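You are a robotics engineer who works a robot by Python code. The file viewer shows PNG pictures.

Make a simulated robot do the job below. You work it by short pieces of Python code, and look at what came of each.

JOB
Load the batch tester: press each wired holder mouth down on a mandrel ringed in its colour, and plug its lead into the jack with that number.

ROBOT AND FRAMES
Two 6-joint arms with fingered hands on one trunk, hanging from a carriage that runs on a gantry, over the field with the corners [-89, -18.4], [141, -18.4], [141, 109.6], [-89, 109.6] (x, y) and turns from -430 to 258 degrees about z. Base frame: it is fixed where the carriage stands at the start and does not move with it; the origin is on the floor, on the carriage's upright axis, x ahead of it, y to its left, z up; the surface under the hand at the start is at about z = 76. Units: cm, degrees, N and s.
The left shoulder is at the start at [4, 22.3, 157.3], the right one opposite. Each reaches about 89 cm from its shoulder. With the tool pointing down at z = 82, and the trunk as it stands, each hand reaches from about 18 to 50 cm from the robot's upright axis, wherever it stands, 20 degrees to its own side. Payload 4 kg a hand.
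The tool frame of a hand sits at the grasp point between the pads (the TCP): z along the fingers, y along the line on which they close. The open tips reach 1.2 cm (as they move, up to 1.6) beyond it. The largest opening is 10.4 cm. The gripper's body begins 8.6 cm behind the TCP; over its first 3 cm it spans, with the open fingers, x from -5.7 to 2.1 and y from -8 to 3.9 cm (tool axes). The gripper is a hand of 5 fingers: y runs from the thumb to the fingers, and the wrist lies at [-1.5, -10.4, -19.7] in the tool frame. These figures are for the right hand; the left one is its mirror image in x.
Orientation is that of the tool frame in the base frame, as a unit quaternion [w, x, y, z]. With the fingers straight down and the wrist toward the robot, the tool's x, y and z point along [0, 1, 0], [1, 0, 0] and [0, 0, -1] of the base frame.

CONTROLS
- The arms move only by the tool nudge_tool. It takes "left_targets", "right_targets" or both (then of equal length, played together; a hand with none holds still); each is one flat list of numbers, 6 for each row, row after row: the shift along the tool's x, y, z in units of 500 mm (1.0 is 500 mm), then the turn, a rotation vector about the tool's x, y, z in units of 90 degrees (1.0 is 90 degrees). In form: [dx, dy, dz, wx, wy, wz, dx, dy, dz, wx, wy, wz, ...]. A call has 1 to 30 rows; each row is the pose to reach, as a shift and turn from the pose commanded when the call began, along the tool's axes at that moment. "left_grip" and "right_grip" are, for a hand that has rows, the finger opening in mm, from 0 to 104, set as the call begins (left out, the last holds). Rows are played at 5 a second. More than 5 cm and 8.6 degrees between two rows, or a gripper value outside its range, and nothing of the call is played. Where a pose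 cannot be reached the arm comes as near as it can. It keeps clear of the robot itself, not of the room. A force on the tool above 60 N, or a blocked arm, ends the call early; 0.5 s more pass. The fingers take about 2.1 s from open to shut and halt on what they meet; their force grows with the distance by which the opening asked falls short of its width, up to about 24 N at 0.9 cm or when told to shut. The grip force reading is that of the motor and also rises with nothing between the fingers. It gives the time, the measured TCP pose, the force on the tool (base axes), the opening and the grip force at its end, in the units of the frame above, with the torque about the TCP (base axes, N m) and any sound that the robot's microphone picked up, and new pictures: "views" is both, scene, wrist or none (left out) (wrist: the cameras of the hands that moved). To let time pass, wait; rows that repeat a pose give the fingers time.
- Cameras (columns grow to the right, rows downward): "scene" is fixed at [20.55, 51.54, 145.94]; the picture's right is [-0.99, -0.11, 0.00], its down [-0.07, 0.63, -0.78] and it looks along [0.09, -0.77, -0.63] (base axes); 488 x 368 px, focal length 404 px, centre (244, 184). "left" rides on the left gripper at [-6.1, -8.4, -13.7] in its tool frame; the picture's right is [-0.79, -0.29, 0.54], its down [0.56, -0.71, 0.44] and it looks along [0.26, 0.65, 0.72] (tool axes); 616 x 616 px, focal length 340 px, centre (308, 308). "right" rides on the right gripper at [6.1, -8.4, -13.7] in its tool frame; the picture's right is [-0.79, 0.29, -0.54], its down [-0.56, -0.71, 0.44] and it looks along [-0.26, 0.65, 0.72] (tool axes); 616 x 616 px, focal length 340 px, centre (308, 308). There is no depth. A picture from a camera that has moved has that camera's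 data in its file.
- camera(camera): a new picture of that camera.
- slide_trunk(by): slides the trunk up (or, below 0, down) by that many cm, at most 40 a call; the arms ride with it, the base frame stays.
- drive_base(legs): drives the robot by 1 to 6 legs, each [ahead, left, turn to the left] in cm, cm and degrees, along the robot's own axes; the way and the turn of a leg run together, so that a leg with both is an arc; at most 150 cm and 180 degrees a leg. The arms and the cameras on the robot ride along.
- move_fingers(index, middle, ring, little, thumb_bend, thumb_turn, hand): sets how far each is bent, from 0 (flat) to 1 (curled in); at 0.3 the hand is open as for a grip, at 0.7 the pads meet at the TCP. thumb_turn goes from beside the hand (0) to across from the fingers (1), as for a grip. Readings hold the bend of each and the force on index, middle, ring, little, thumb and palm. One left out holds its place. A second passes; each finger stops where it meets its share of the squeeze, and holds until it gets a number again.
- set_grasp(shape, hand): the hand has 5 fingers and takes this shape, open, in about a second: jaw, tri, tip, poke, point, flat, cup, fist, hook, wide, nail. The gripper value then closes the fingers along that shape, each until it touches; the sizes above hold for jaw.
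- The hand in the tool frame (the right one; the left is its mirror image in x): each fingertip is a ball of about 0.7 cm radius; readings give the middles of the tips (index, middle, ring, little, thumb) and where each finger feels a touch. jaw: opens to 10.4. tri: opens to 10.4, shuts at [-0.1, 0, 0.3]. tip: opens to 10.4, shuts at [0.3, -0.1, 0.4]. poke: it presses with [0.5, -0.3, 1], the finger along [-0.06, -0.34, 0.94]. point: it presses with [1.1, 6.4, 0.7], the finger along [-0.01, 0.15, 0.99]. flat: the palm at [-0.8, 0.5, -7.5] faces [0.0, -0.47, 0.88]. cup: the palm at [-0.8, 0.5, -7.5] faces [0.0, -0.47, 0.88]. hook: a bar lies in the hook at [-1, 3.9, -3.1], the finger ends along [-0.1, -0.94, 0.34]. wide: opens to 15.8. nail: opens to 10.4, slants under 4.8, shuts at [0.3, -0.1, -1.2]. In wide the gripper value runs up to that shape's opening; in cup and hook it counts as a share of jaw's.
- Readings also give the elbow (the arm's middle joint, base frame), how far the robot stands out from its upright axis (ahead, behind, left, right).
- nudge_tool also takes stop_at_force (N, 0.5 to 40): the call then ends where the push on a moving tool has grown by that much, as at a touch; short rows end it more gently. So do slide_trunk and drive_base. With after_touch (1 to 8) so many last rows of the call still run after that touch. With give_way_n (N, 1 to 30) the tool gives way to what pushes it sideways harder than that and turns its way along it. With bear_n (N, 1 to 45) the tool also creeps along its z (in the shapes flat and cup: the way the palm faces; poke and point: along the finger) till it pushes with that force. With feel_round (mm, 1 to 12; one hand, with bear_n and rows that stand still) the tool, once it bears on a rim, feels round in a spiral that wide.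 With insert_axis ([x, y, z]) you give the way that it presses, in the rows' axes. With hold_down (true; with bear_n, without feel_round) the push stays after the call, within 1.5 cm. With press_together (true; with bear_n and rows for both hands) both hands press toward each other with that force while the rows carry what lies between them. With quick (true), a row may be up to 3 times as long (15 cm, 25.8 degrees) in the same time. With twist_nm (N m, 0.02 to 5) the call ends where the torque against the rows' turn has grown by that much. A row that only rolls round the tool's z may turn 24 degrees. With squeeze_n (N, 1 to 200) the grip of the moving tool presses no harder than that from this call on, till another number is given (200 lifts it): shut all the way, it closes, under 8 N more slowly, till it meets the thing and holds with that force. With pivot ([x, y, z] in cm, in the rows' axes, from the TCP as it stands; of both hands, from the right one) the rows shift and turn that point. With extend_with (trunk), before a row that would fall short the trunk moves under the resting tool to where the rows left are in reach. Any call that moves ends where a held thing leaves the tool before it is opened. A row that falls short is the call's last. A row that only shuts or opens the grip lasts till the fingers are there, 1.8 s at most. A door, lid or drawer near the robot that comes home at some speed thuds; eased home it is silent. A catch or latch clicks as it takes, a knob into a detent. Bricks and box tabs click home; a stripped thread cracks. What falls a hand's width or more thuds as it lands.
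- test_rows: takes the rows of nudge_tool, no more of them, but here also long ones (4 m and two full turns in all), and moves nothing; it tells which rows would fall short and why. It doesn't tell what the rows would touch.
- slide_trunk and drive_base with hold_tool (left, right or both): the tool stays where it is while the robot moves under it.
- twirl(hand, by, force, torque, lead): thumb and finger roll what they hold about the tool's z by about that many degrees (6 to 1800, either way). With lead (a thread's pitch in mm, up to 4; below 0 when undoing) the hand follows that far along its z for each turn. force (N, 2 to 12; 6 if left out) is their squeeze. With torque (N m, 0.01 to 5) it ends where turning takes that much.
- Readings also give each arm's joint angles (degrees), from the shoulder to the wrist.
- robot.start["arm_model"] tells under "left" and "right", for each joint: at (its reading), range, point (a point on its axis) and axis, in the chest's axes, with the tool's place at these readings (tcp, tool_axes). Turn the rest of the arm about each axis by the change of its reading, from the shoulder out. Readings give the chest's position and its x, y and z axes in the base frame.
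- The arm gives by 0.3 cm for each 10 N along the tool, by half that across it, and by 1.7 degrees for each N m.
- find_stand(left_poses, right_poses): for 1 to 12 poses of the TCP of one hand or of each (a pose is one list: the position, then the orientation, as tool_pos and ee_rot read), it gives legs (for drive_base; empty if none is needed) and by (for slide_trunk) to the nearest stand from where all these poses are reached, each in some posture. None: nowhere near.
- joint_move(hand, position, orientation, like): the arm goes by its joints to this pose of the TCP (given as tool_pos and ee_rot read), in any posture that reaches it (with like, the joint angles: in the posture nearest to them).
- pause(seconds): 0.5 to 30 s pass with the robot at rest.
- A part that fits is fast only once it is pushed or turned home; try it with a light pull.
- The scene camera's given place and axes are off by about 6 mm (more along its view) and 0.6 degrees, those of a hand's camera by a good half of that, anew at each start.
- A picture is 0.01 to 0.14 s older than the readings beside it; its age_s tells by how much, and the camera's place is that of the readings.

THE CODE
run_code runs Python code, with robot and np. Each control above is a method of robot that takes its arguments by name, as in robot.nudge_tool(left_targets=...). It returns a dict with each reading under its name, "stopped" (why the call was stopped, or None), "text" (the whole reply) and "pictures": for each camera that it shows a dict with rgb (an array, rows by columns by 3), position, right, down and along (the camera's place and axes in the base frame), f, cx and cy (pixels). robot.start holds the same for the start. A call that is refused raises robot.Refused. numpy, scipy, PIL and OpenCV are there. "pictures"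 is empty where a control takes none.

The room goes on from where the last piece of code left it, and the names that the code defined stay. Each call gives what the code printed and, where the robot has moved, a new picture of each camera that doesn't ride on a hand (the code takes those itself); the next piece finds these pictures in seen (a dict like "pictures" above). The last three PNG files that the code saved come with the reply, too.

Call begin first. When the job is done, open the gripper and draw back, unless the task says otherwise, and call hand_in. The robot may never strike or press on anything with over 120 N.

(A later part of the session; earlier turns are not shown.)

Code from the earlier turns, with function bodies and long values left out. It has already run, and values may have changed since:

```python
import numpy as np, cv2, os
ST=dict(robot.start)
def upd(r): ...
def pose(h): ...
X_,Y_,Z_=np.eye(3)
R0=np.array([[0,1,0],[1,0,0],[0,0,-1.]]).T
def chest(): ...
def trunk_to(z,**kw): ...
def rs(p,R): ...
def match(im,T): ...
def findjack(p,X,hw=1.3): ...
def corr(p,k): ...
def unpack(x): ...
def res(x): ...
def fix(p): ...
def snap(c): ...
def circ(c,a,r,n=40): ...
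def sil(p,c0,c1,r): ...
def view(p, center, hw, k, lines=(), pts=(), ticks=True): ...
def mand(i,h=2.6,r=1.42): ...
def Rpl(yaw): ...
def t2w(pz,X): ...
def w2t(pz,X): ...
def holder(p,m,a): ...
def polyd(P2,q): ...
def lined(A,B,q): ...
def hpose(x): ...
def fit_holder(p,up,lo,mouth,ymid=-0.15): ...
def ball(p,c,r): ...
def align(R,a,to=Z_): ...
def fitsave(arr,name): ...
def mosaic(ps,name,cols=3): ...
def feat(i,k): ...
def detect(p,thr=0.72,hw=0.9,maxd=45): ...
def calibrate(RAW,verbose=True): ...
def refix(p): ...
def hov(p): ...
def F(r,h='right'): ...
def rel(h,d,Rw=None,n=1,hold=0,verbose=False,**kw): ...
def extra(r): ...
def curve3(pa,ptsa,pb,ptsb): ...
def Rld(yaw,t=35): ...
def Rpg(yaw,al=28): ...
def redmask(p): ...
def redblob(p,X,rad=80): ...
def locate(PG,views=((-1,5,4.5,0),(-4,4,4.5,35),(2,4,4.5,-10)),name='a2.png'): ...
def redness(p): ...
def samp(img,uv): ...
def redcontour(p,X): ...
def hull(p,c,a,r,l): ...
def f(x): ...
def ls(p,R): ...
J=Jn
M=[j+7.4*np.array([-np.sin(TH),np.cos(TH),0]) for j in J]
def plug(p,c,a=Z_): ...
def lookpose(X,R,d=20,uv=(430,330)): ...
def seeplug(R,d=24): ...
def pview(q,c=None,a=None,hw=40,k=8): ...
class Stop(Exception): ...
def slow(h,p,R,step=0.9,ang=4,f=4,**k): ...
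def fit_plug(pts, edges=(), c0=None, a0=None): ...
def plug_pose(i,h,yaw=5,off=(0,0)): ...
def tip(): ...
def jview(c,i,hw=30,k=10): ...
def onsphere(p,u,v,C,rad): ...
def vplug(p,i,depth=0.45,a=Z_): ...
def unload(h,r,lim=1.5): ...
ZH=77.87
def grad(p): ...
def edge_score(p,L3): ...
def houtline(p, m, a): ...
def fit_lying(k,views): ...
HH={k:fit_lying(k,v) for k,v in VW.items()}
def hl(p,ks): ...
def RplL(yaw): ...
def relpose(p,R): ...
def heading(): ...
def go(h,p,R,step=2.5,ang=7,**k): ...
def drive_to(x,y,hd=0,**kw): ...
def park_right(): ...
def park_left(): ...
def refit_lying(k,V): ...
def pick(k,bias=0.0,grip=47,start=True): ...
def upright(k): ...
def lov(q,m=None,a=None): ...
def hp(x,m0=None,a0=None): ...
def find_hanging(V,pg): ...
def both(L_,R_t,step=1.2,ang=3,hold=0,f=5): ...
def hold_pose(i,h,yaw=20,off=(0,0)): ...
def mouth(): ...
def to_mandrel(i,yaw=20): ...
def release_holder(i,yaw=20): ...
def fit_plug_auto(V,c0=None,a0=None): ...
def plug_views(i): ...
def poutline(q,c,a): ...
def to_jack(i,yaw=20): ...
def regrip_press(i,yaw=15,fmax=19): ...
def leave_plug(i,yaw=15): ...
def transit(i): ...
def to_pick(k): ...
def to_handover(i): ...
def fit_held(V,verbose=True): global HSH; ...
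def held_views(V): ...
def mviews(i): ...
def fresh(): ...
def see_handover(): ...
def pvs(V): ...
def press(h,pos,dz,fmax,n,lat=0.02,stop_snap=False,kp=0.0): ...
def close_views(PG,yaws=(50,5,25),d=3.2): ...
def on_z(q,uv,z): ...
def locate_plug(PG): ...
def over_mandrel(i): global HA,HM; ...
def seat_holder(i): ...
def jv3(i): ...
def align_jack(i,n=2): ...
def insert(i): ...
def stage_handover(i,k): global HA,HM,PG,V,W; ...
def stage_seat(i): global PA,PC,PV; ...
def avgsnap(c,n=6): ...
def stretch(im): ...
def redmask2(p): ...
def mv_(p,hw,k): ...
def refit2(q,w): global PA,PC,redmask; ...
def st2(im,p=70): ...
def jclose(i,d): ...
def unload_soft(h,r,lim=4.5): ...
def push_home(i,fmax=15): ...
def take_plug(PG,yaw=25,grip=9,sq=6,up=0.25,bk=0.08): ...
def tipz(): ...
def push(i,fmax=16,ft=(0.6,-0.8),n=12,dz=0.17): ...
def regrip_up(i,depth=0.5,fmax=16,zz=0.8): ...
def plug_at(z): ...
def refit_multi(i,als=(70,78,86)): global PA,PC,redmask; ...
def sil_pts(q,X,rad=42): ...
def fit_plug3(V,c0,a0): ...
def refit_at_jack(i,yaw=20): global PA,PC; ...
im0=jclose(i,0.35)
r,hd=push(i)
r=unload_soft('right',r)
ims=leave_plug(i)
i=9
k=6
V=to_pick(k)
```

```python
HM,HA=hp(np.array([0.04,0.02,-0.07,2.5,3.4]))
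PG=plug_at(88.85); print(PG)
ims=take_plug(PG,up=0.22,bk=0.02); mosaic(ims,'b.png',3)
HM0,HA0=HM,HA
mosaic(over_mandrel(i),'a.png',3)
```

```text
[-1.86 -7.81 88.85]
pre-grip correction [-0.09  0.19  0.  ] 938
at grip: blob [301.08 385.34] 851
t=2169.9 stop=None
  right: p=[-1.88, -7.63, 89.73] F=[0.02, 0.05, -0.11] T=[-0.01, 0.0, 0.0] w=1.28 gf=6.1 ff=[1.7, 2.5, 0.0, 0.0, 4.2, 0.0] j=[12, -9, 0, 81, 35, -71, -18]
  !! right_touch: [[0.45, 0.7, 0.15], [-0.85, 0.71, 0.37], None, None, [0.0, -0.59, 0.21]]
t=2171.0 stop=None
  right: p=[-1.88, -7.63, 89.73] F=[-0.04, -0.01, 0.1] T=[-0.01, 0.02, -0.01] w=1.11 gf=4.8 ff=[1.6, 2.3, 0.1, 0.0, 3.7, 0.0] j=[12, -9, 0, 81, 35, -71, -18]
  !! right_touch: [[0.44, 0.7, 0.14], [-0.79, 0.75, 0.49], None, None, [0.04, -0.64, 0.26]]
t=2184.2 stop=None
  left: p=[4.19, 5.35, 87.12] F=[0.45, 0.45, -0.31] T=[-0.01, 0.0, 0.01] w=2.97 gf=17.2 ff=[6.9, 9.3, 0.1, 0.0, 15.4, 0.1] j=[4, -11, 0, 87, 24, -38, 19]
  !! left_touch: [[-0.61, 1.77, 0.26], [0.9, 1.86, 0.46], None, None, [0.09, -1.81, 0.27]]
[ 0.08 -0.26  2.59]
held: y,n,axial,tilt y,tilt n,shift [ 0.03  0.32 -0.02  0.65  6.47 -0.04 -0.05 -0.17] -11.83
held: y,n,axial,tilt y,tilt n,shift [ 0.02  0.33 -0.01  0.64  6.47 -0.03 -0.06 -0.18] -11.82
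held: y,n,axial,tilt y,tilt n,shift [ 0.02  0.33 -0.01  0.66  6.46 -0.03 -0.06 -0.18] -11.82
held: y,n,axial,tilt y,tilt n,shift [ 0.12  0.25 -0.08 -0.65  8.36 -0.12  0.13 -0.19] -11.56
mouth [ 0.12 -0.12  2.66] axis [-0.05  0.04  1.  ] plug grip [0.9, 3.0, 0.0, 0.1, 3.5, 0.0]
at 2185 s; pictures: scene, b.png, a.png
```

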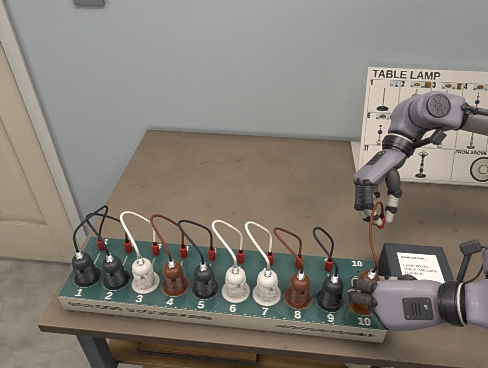

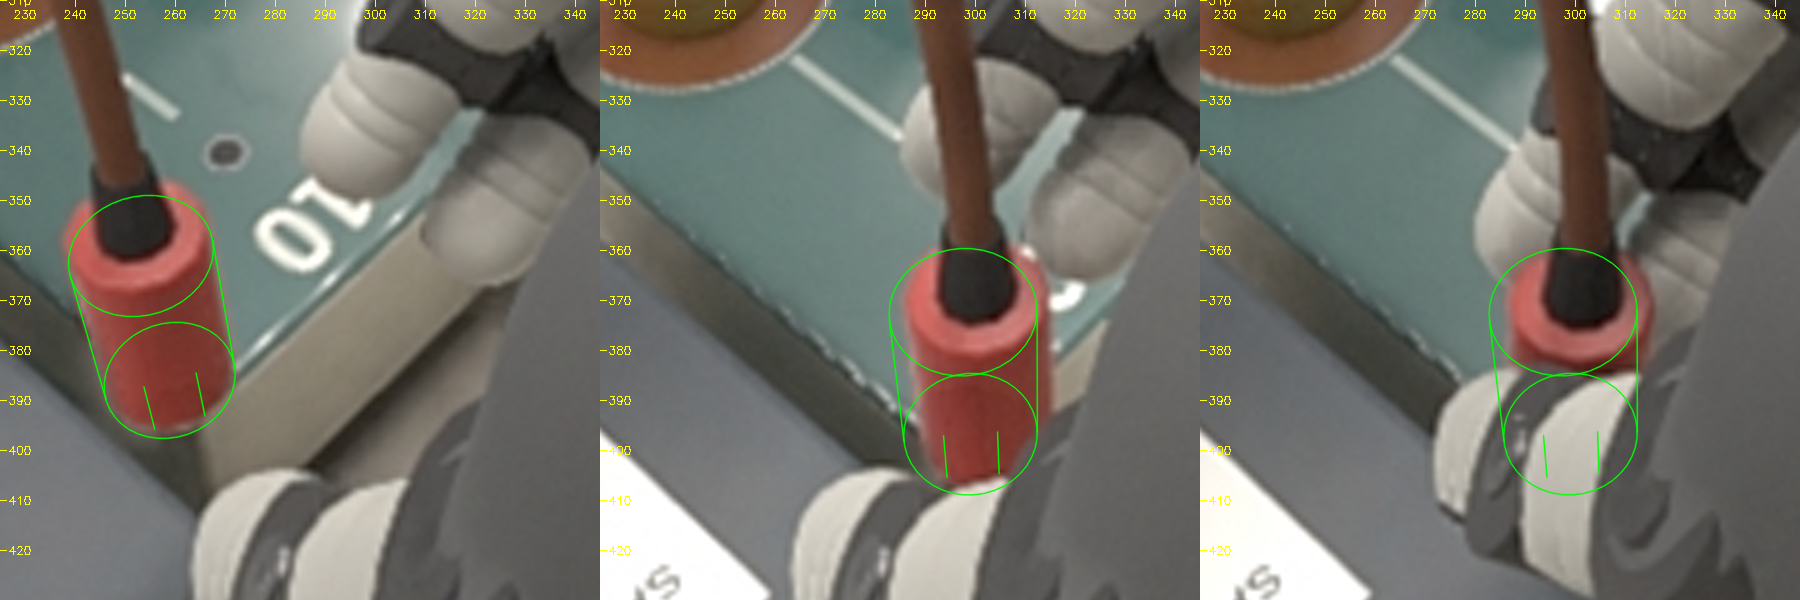

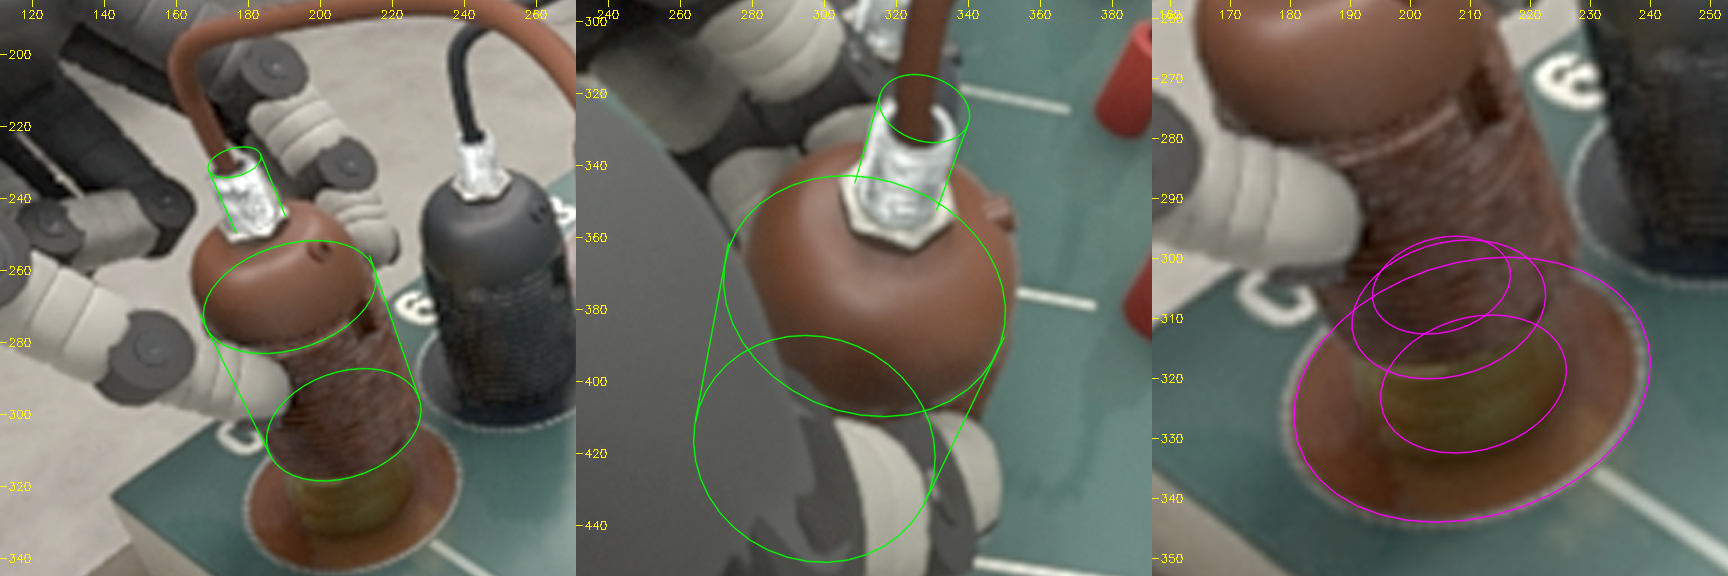

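```python
HM=HM+pose('left')[1].T@np.array([0.02,-0.1,-0.05]); HA=0.7*HA+0.3*HA0; HA/=np.linalg.norm(HA)
stage_seat(i)
```

```text
[0.07 0.16 2.28]
0 [-0.08  0.18  2.08] [ 0.14  0.17 -0.1 ] [6.2, 8.9, 0.0, 0.0, 14.5] 2.89  
1 [-0.12 -0.02  1.76] [-0.19  0.51 -0.28] [6.6, 8.8, 0.0, 0.0, 14.6] 2.94  
2 [-0.04  0.12  1.48] [-1.36  0.95  0.9 ] [5.9, 8.5, 0.0, 0.0, 14.8] 2.94  
3 [0.03 0.14 1.23] [-1.71 -0.01  3.07] [9.2, 12.9, 0.1, 0.1, 22.3] 2.83  
0 [-0.02  0.1   0.95] [-1.17  0.34  1.53] [9.1, 13.5, 0.0, 0.0, 22.1] 2.81  
1 [-0.12  0.17  0.81] [-1.28 -0.08  3.37] [9.2, 13.3, 0.0, 0.0, 22.5] 2.81  
2 [-0.06  0.12  0.69] [-1.03 -0.85  5.04] [9.3, 13.3, 0.0, 0.0, 22.3] 2.81  
3 [-0.04  0.23  0.73] [-0.71  0.3   6.7 ] [9.3, 13.9, 0.1, 0.1, 22.6] 2.81  
4 [0.11 0.21 0.54] [-1.25 -0.61  8.69] [9.6, 14.0, 0.1, 0.0, 23.7] 2.86  
5 [0.02 0.14 0.29] [-0.37 -0.68  7.45] [9.7, 13.5, 0.0, 0.0, 23.1] 2.81  [('heard', 'snap')]
0 [0.09 0.14 0.11] [-1.3  -1.58 10.45] [9.6, 13.6, 0.0, 0.0, 23.8] 2.75  
1 [0.12 0.1  0.06] [-3.17 -2.12 14.94] [9.7, 13.0, 0.1, 0.1, 25.0] 2.77  
unloaded [0.88 0.14 0.99]
t=2230.0 stop=None
  right: p=[-5.02, -4.05, 95.66] F=[0.24, -0.53, -0.65] T=[0.01, -0.01, -0.01] w=1.17 gf=4.8 ff=[0.9, 2.4, 0.0, 0.1, 3.2, 0.0] j=[20, -3, 0, 84, 48, -103, -35]
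  !! right_touch: [[0.34, 0.68, 0.09], [-0.62, 0.68, 0.43], None, None, [-0.07, -0.64, 0.21]]
plug c [-0.59  0.07  0.57] a [ 0.57  0.26 -0.78] alpha 54.0 ytilt 15.1 tip [-1.87 -0.52  2.33] shifts [-0.02 -0.04  0.05  0.15] -5.82
[0.9, 2.4, 0.0, 0.1, 3.2, 0.0] 1.17
at 2230 s; pictures: scene, a.png
```

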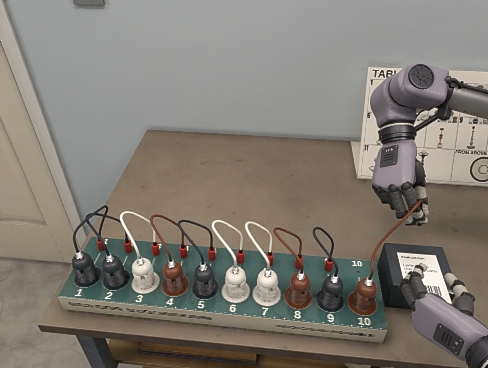

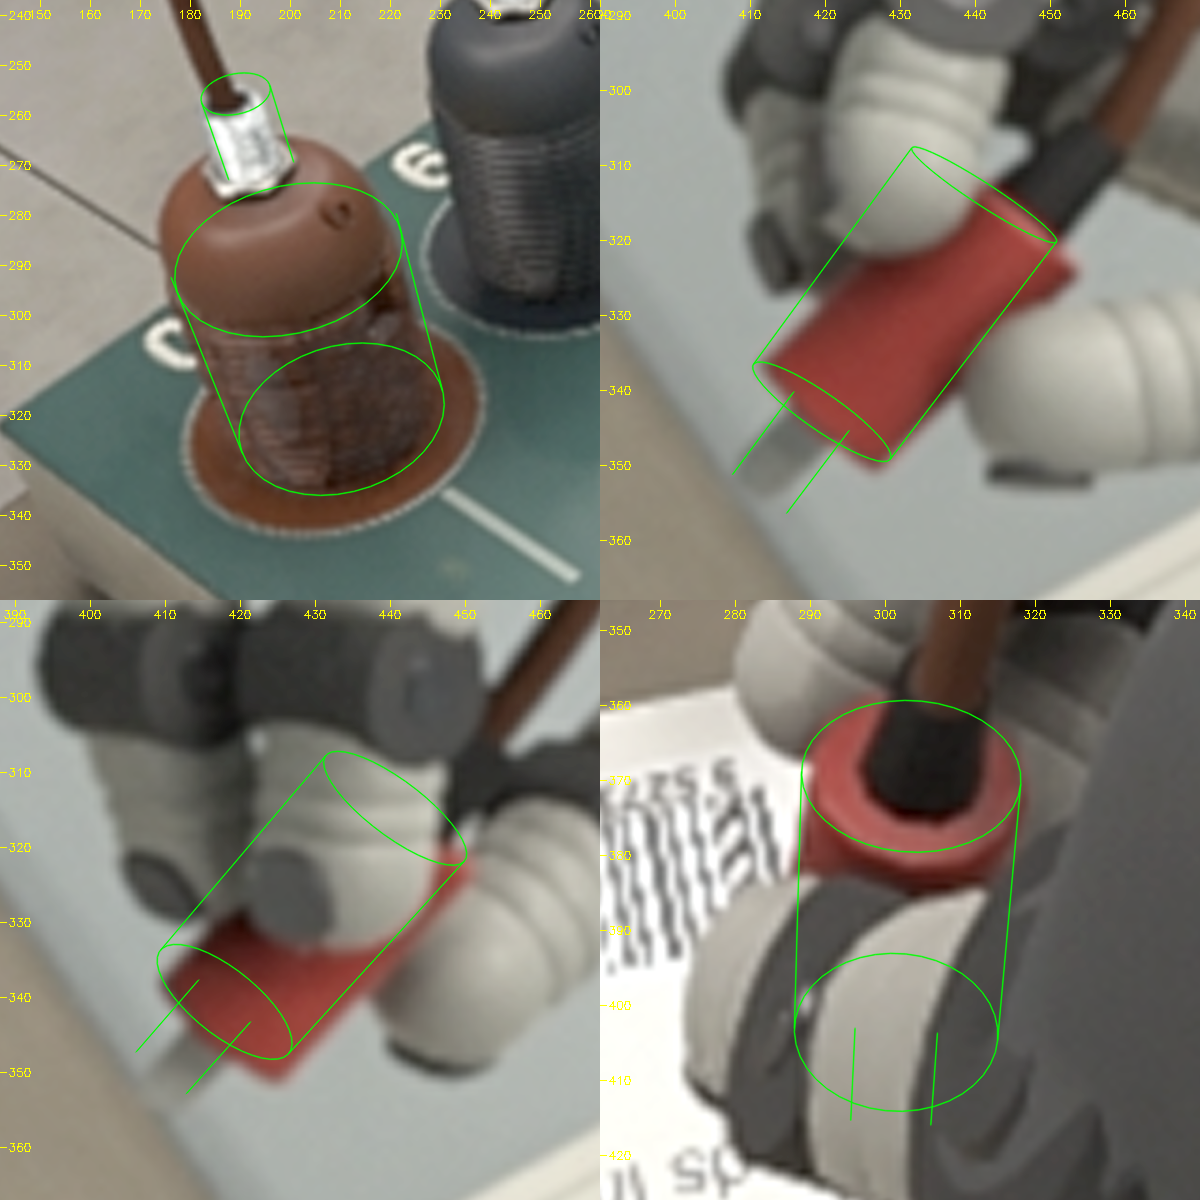

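```python
PC=np.array([-0.5,0.02,0.65]); PA=np.array([np.cos(np.radians(66)),0.11,-np.sin(np.radians(66))]); PA/=np.linalg.norm(PA)
to_jack(i); ok=align_jack(i,3); print(ok,ST['right_finger forces'])
mosaic(jv3(i),'a.png',3)
```

```text
t=2249.7 stop=None
  right: p=[3.86, -1.78, 84.68] F=[0.31, -0.38, -0.13] T=[0.04, 0.0, 0.01] w=1.16 gf=4.5 ff=[0.8, 2.5, 0.0, 0.0, 2.9, 0.0] j=[7, -2, 0, 86, 37, -60, -23]
  !! right_touch: [[0.2, 0.62, 0.21], [-0.71, 0.79, 0.42], None, None, [-0.16, -0.63, 0.18]]
[ 0.02 -0.04  0.69] [[0.54, 1.15, 0.31], [-1.04, 1.19, 0.37], [-2.67, -0.43, -6.43], [-4.38, -0.7, -6.95], [-0.04, -1.21, 0.18]]
[(72, np.float64(-2.4)), (72, np.float64(-2.41)), (73, np.float64(-2.25)), (73, np.float64(-2.38)), (73, np.float64(-2.44)), (73, np.float64(-2.44))] [10, 11]
plug c [-0.2   0.1   0.64] alpha 72.6 ytilt 5.6 shift [0.02 0.05]
tip [-0.09  0.5   0.84] axis [ 0.03 -0.11  0.99]
[(74, np.float64(-1.77)), (74, np.float64(-1.72)), (74, np.float64(-1.61)), (74, np.float64(-1.75)), (74, np.float64(-1.77)), (74, np.float64(-1.77))] [10, 14]
plug c [-0.31  0.12  0.53] alpha 74.0 ytilt 6.5 shift [0.   0.18]
tip [0.21 0.03 0.81] axis [ 0.02 -0.02  1.  ]
[(73, np.float64(-2.19)), (73, np.float64(-2.2)), (73, np.float64(-2.19)), (74, np.float64(-1.95)), (73, np.float64(-2.21)), (73, np.float64(-2.21))] [10, 16]
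plug c [-0.49  0.08  0.67] alpha 73.1 ytilt 6.0 shift [-0.01  0.07]
tip [-0.04 -0.06  0.61] axis [-0.02  0.01  1.  ]
True [1.0, 2.4, 0.1, 0.0, 3.0, 0.0]
at 2259 s; pictures: scene, a.png
```

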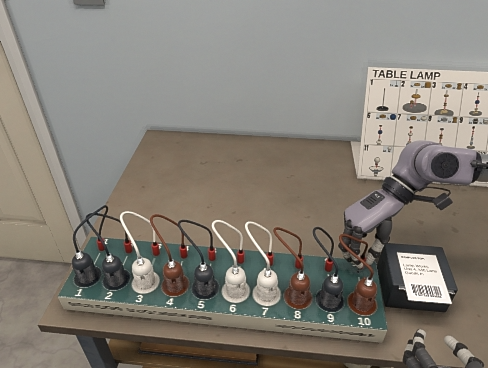

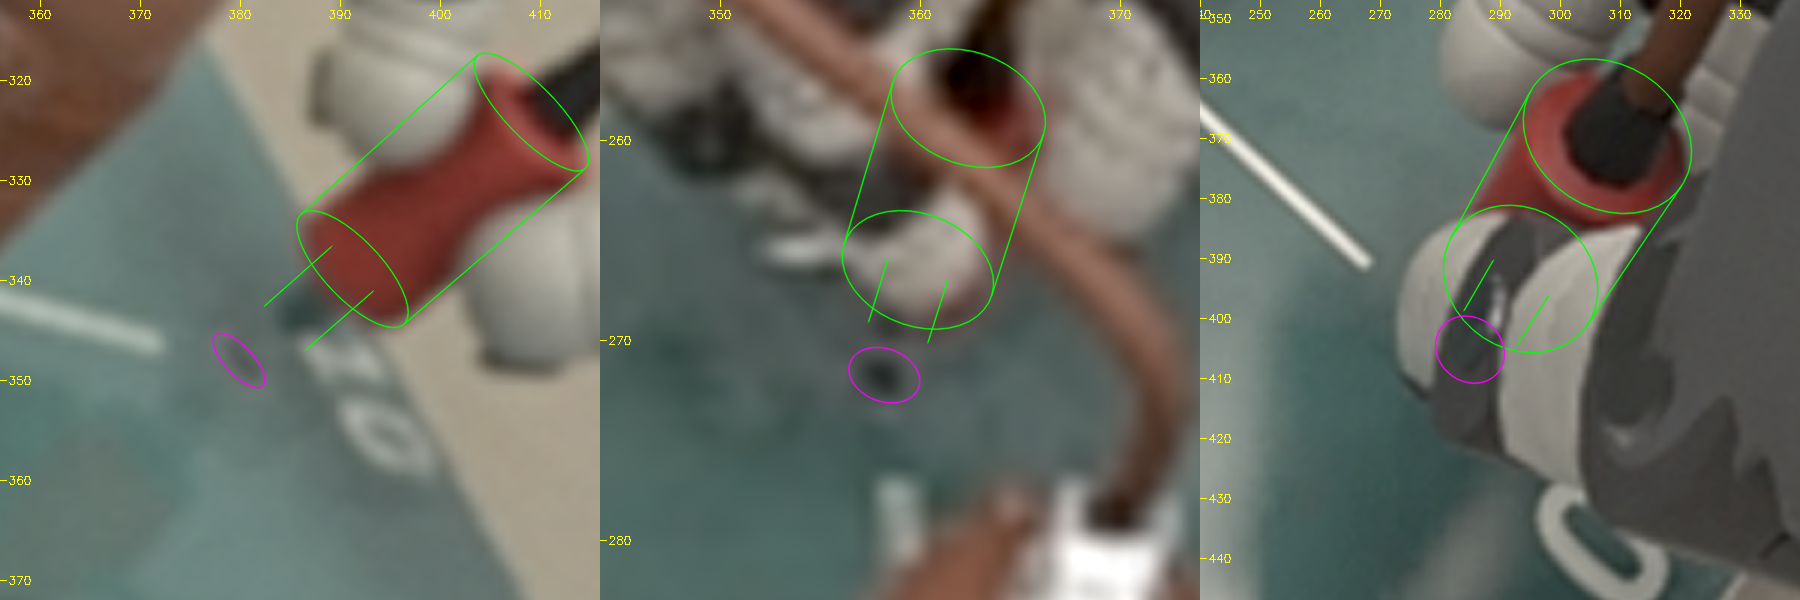

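```python
PC=np.array([-0.37,0.1,0.62]); print(tip()-J[i])
r,hd=press('right',lambda:tip()-J[i],0.17,1.7,9,lat=0,kp=0.5)
q=avgsnap('left',8)
mosaic([st2(view(q,J[i]+[0,0,0.3],12,25),75)]+jclose(i,0.35),'a.png',2)
```

```text
[-0.07  0.03  0.69]
0 [-0.08 -0.2   0.41] [ 0.19 -0.19 -0.3 ] [0.9, 2.5, 0.0, 0.0, 3.0] 1.16  
1 [0.23 0.04 0.28] [ 0.08 -0.36 -0.09] [0.9, 2.3, 0.1, 0.1, 3.0] 1.16  
2 [-0.13  0.04  0.11] [-0.25 -0.32 -0.58] [0.9, 2.4, 0.0, 0.0, 2.9] 1.16  
3 [-0.05 -0.06  0.04] [ 0.44 -0.43  0.36] [1.0, 2.5, 0.1, 0.0, 3.0] 1.16  
4 [-0.04 -0.05 -0.21] [ 0.06 -0.31  1.98] [0.9, 2.5, 0.0, 0.0, 3.2] 1.16
at 2266 s; pictures: scene, a.png
```

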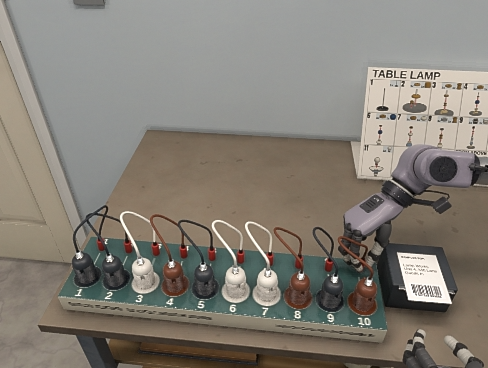

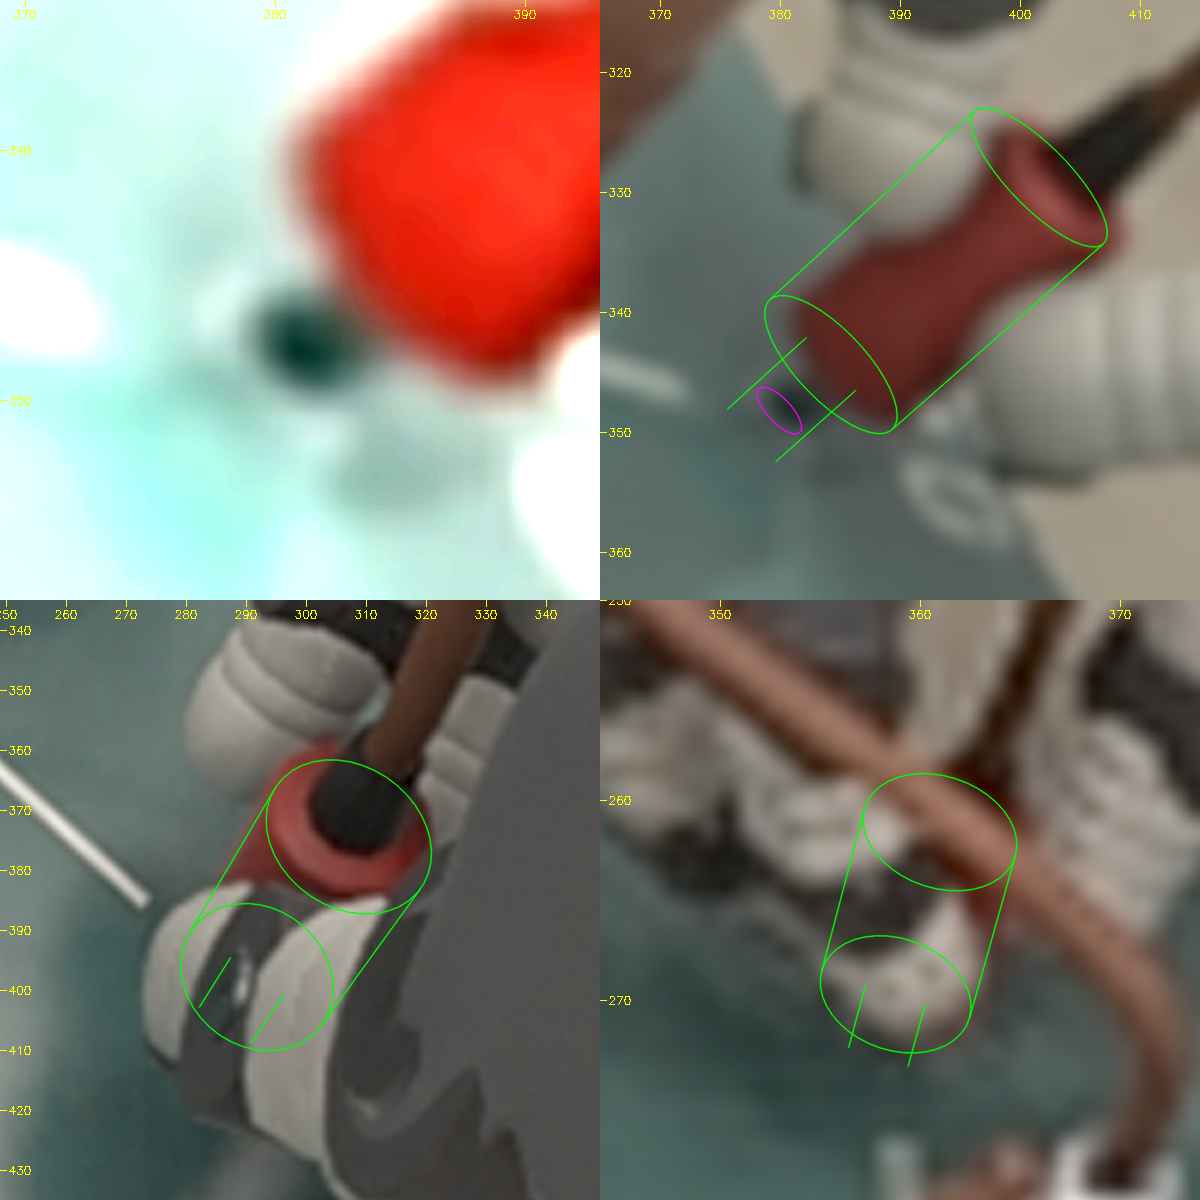

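```python
r=rel('right',(0,0.08,-0.1),hold=3); print(tip()-J[i],F(r),ST['right_finger forces'])
r=rel('right',(0,0,0),hold=3,right_grip=0,squeeze_n=14); print(tip()-J[i],F(r),ST['right_finger forces'],tipz())
r,hd=push(i)
if hd: r,_=push(i,fmax=11.5,ft=(0.3,-0.4),n=3,dz=0.15)
mosaic(jclose(i,1.0 if hd else 0.6),'a.png',3); print(hd)
```

```text
[-0.09  0.14 -0.26] [-0.02 -0.54  2.2 ] [0.9, 2.7, 0.1, 0.0, 3.3, 0.0]
[-0.08  0.12 -0.3 ] [ 0.14 -0.73  1.59] [4.7, 8.3, 0.0, 0.1, 11.4, 0.1] 1.4746582343639858
0 [ 0.02  0.1  -0.4 ] [ 0.39 -0.07  3.07] [4.6, 8.3, 0.1, 0.0, 11.4] 1.38  
1 [-0.04  0.03 -0.44] [ 0.44 -0.92  4.35] [4.7, 8.7, 0.1, 0.0, 11.7] 1.34  
2 [ 0.04  0.07 -0.68] [-0.32 -0.79  6.35] [4.7, 8.8, 0.0, 0.1, 12.2] 1.1  
3 [ 0.04 -0.03 -0.57] [-0.4  -0.54  7.45] [4.9, 9.1, 0.0, 0.0, 12.4] 1.21  
4 [ 0.12  0.1  -0.64] [-0.28 -0.21  9.74] [5.5, 9.2, 0.0, 0.1, 13.0] 1.14  
5 [ 0.13  0.07 -1.01] [ 0.14 -0.19  8.98] [5.5, 9.6, 0.0, 0.0, 12.2] 0.77  
6 [ 0.07  0.07 -0.94] [ 0.5  -0.88  8.1 ] [5.4, 10.1, 0.0, 0.1, 12.4] 0.85  [('heard', 'snap')]
0 [ 0.07 -0.13 -1.09] [ 0.66 -1.14  8.73] [5.6, 10.2, 0.0, 0.0, 12.4] 0.7  
1 [ 0.09 -0.15 -1.14] [-0.14 -0.45 12.03] [6.0, 9.9, 0.0, 0.0, 13.3] 0.64  
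['snap']
at 2277 s; pictures: scene, a.png
```

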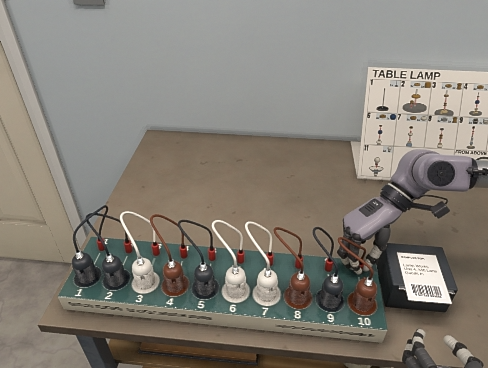

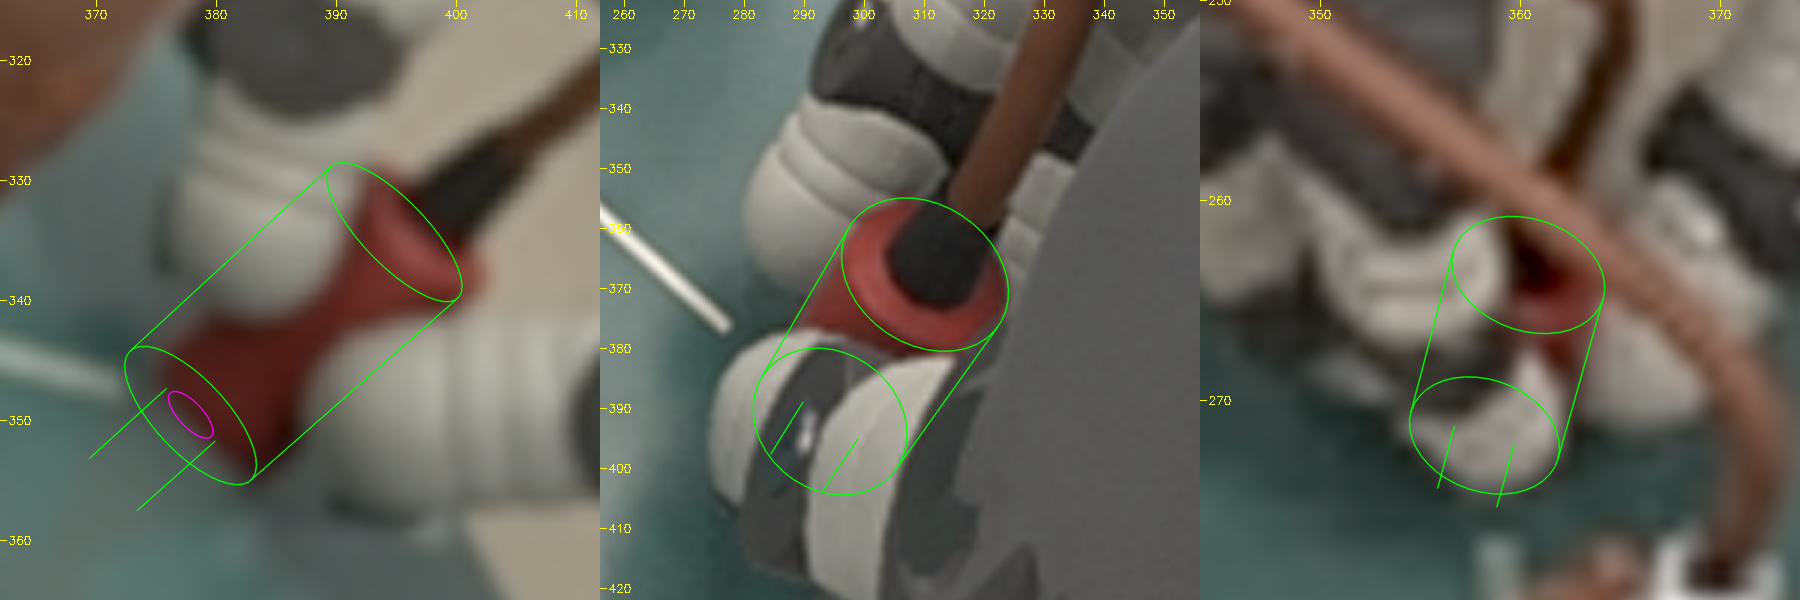

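```python
r=unload_soft('right',r)
ims=leave_plug(i); mosaic(ims,'b.png',2)
xm=M[i][0]
go('right',(xm-1,-17,94),Rld(10,45)); go('left',(xm-9.5,20,88),Rpg(0,18))
print(pose('left')[0],pose('right')[0],chest()[0],{k_:v for k_,v in ST.items() if 'elbow' in k_})
q=snap('left'); w=snap('right'); print(q['position'],w['position']); mosaic([q,w],'a.png',2)
```

```text
unloaded [ 2.06 -0.74  3.49]
[-5.35 19.92 88.1 ] [  3.14 -16.96  93.83] [-46.91  10.92 140.31] {'left_elbow': [-45.1, 37.23, 106.06], 'right_elbow': [-36.19, -28.15, 110.78]}
[-13.52  30.9   97.97] [ -4.29 -24.17 108.29]
at 2289 s; pictures: scene, b.png, a.png
```

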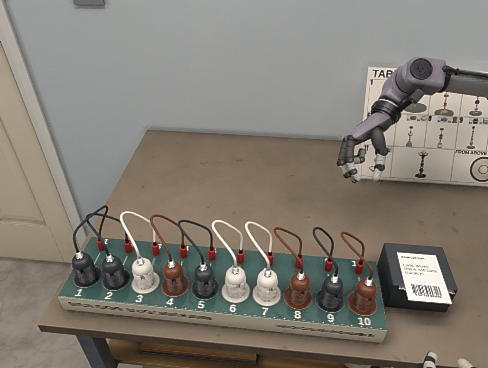

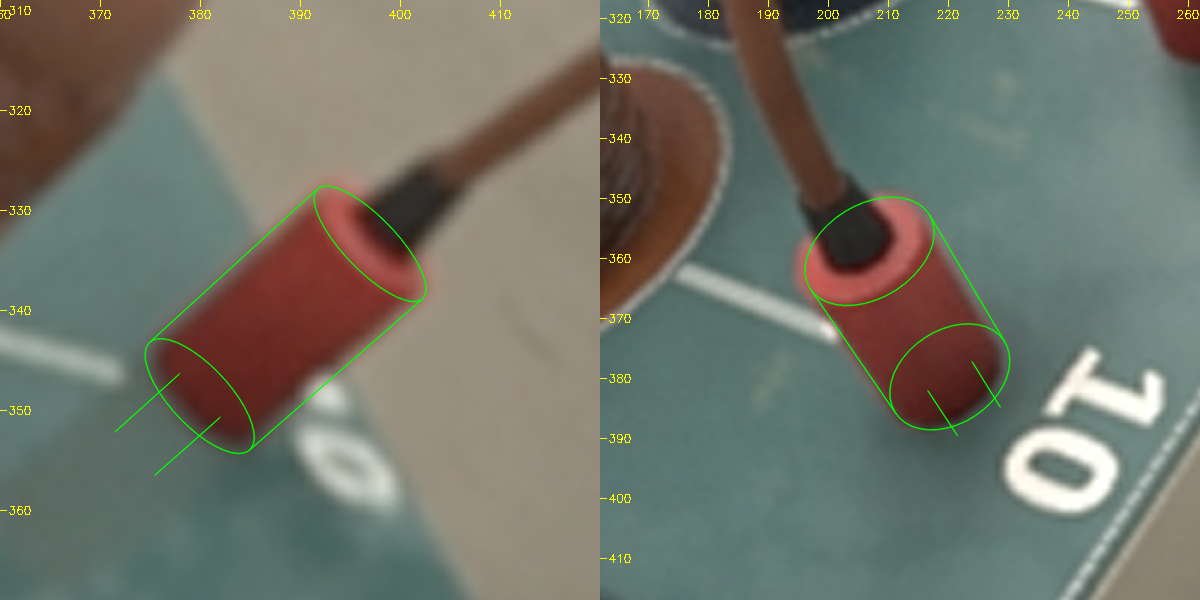

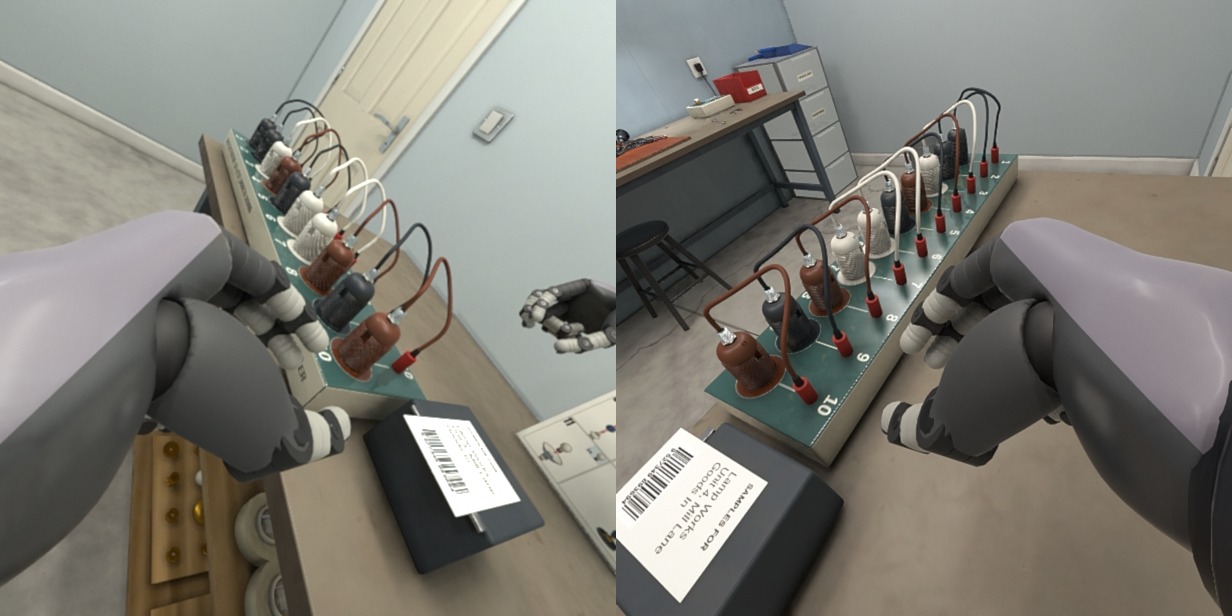

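```python
go('right',(xm+2,-15,87),Rld(10,62),step=1.5); go('left',(xm-4,19,86),Rpg(0,15),step=1.5)
HI={};PI={}
for n in range(9,-1,-1):
    if n<9: 
        c=chest()[0]; r=upd(robot.drive_base(legs=[[float(M[n][0]-51-c[0]),float(11-c[1]),float(-heading())]])); 
        if r['stopped'] or extra(r): print(n,r['stopped'],extra(r)); break
    fresh(); q=avgsnap('left',2); w=avgsnap('right',2)
    HI[n]=view(q,M[n]+[0,0,3],60,3,holder(q,M[n],Z_)); PI[n]=view(w,J[n]+[0,0,1.2],36,5,vplug(w,n,1.0)[:1]+vplug(w,n,1.0)[1:2])
    if n in (0,4): globals()['full%d'%n]=(q,w)
mosaic([HI[n] for n in sorted(HI)],'a.png',5); mosaic([PI[n] for n in sorted(PI)],'b.png',5)
```

```text
at 2309 s; pictures: scene, a.png, b.png
```

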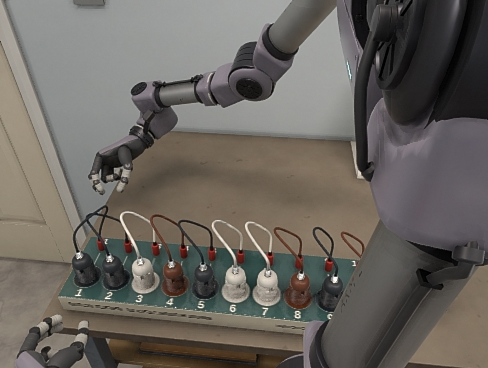

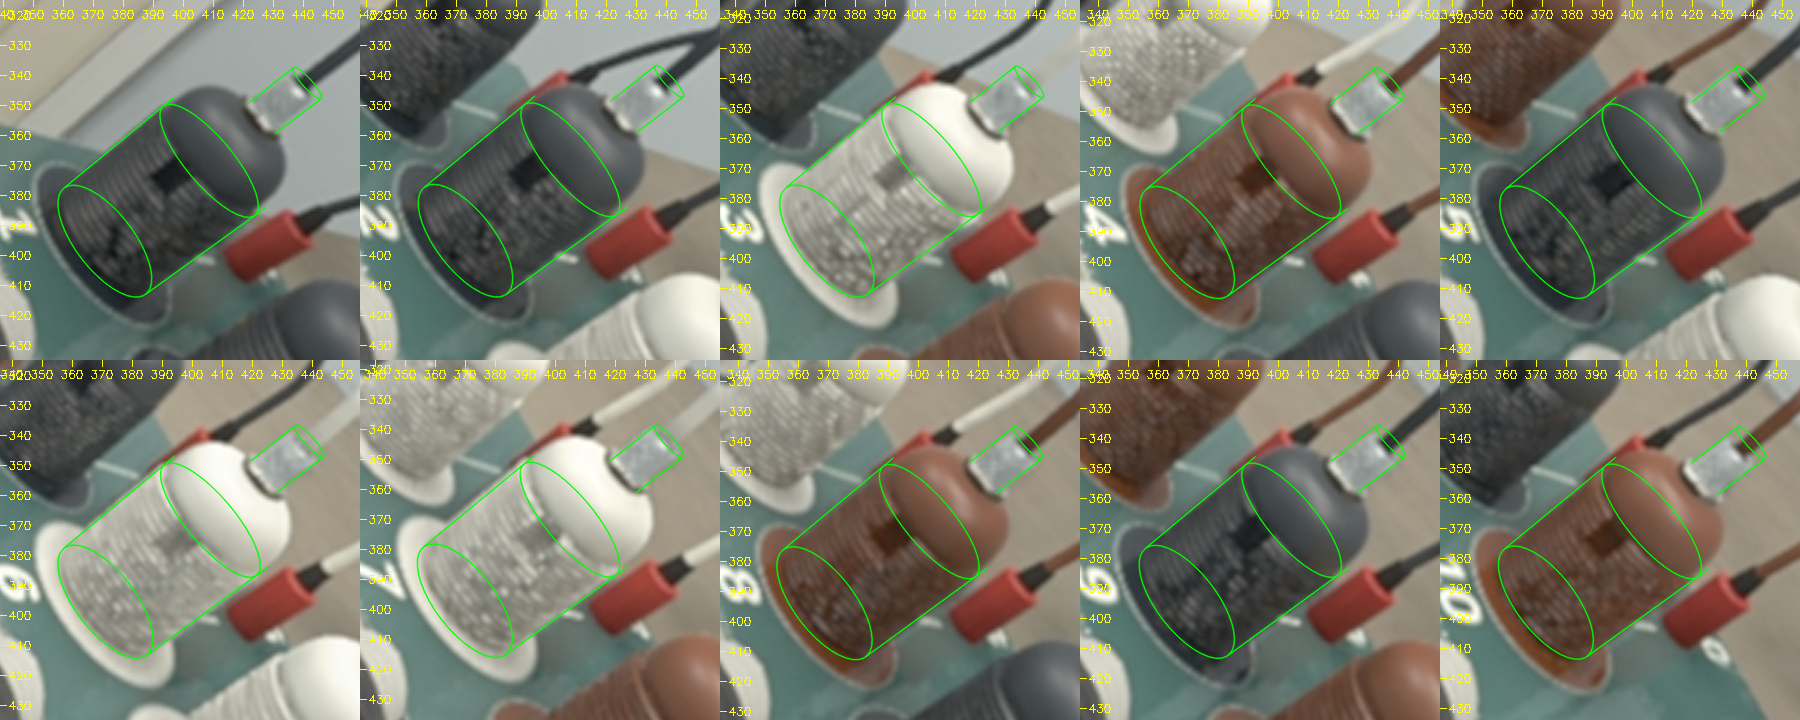

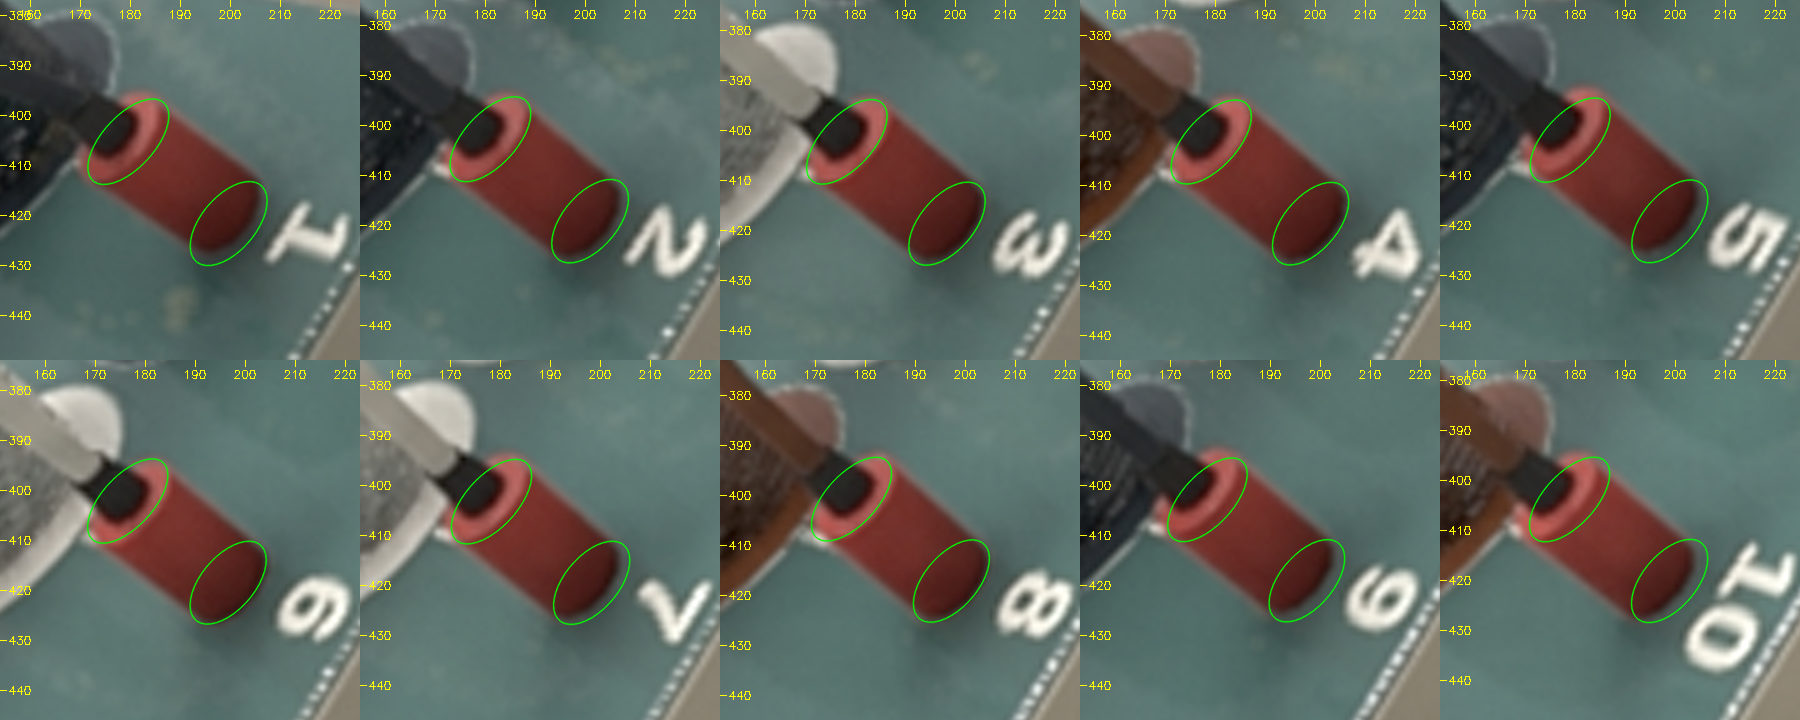

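```python
q,w=full0
mosaic([view(w,(M[0]+J[1])/2+[0,0,7],170,2.4),view(q,(M[0]+J[1])/2+[0,0,7],170,2.4)],'b.png',2)
go('right',(56,-20,99),Rld(10,35)); go('left',(50,26,94),Rpg(0,40))
trunk_to(155); park_left(); go('right',*relpose((42,-30,-42),R0))
rel('left',(0,0,0),hold=3,left_grip=80); rel('right',(0,0,0),hold=3,right_grip=80)
drive_to(-30,20,0); r=upd(robot.pause(seconds=3)); print(extra(r),pose('left')[0],pose('right')[0],F(r,'left'),F(r,'right'))
s=avgsnap('scene',4)
a=np.asarray(s['rgb']).astype(np.uint8); b=np.asarray(robot.start['pictures']['scene']['rgb']).astype(np.uint8)
mosaic([cv2.resize(x,None,fx=2,fy=2,interpolation=cv2.INTER_CUBIC) for x in (b,a)],'a.png',2)
```

```text
[] [ 11.74  50.   113.17] [ 11.98 -10.11 113.08] [-0.03 -0.12  0.13] [-0.01  0.06  0.11]
at 2328 s; pictures: scene, b.png, a.png
```

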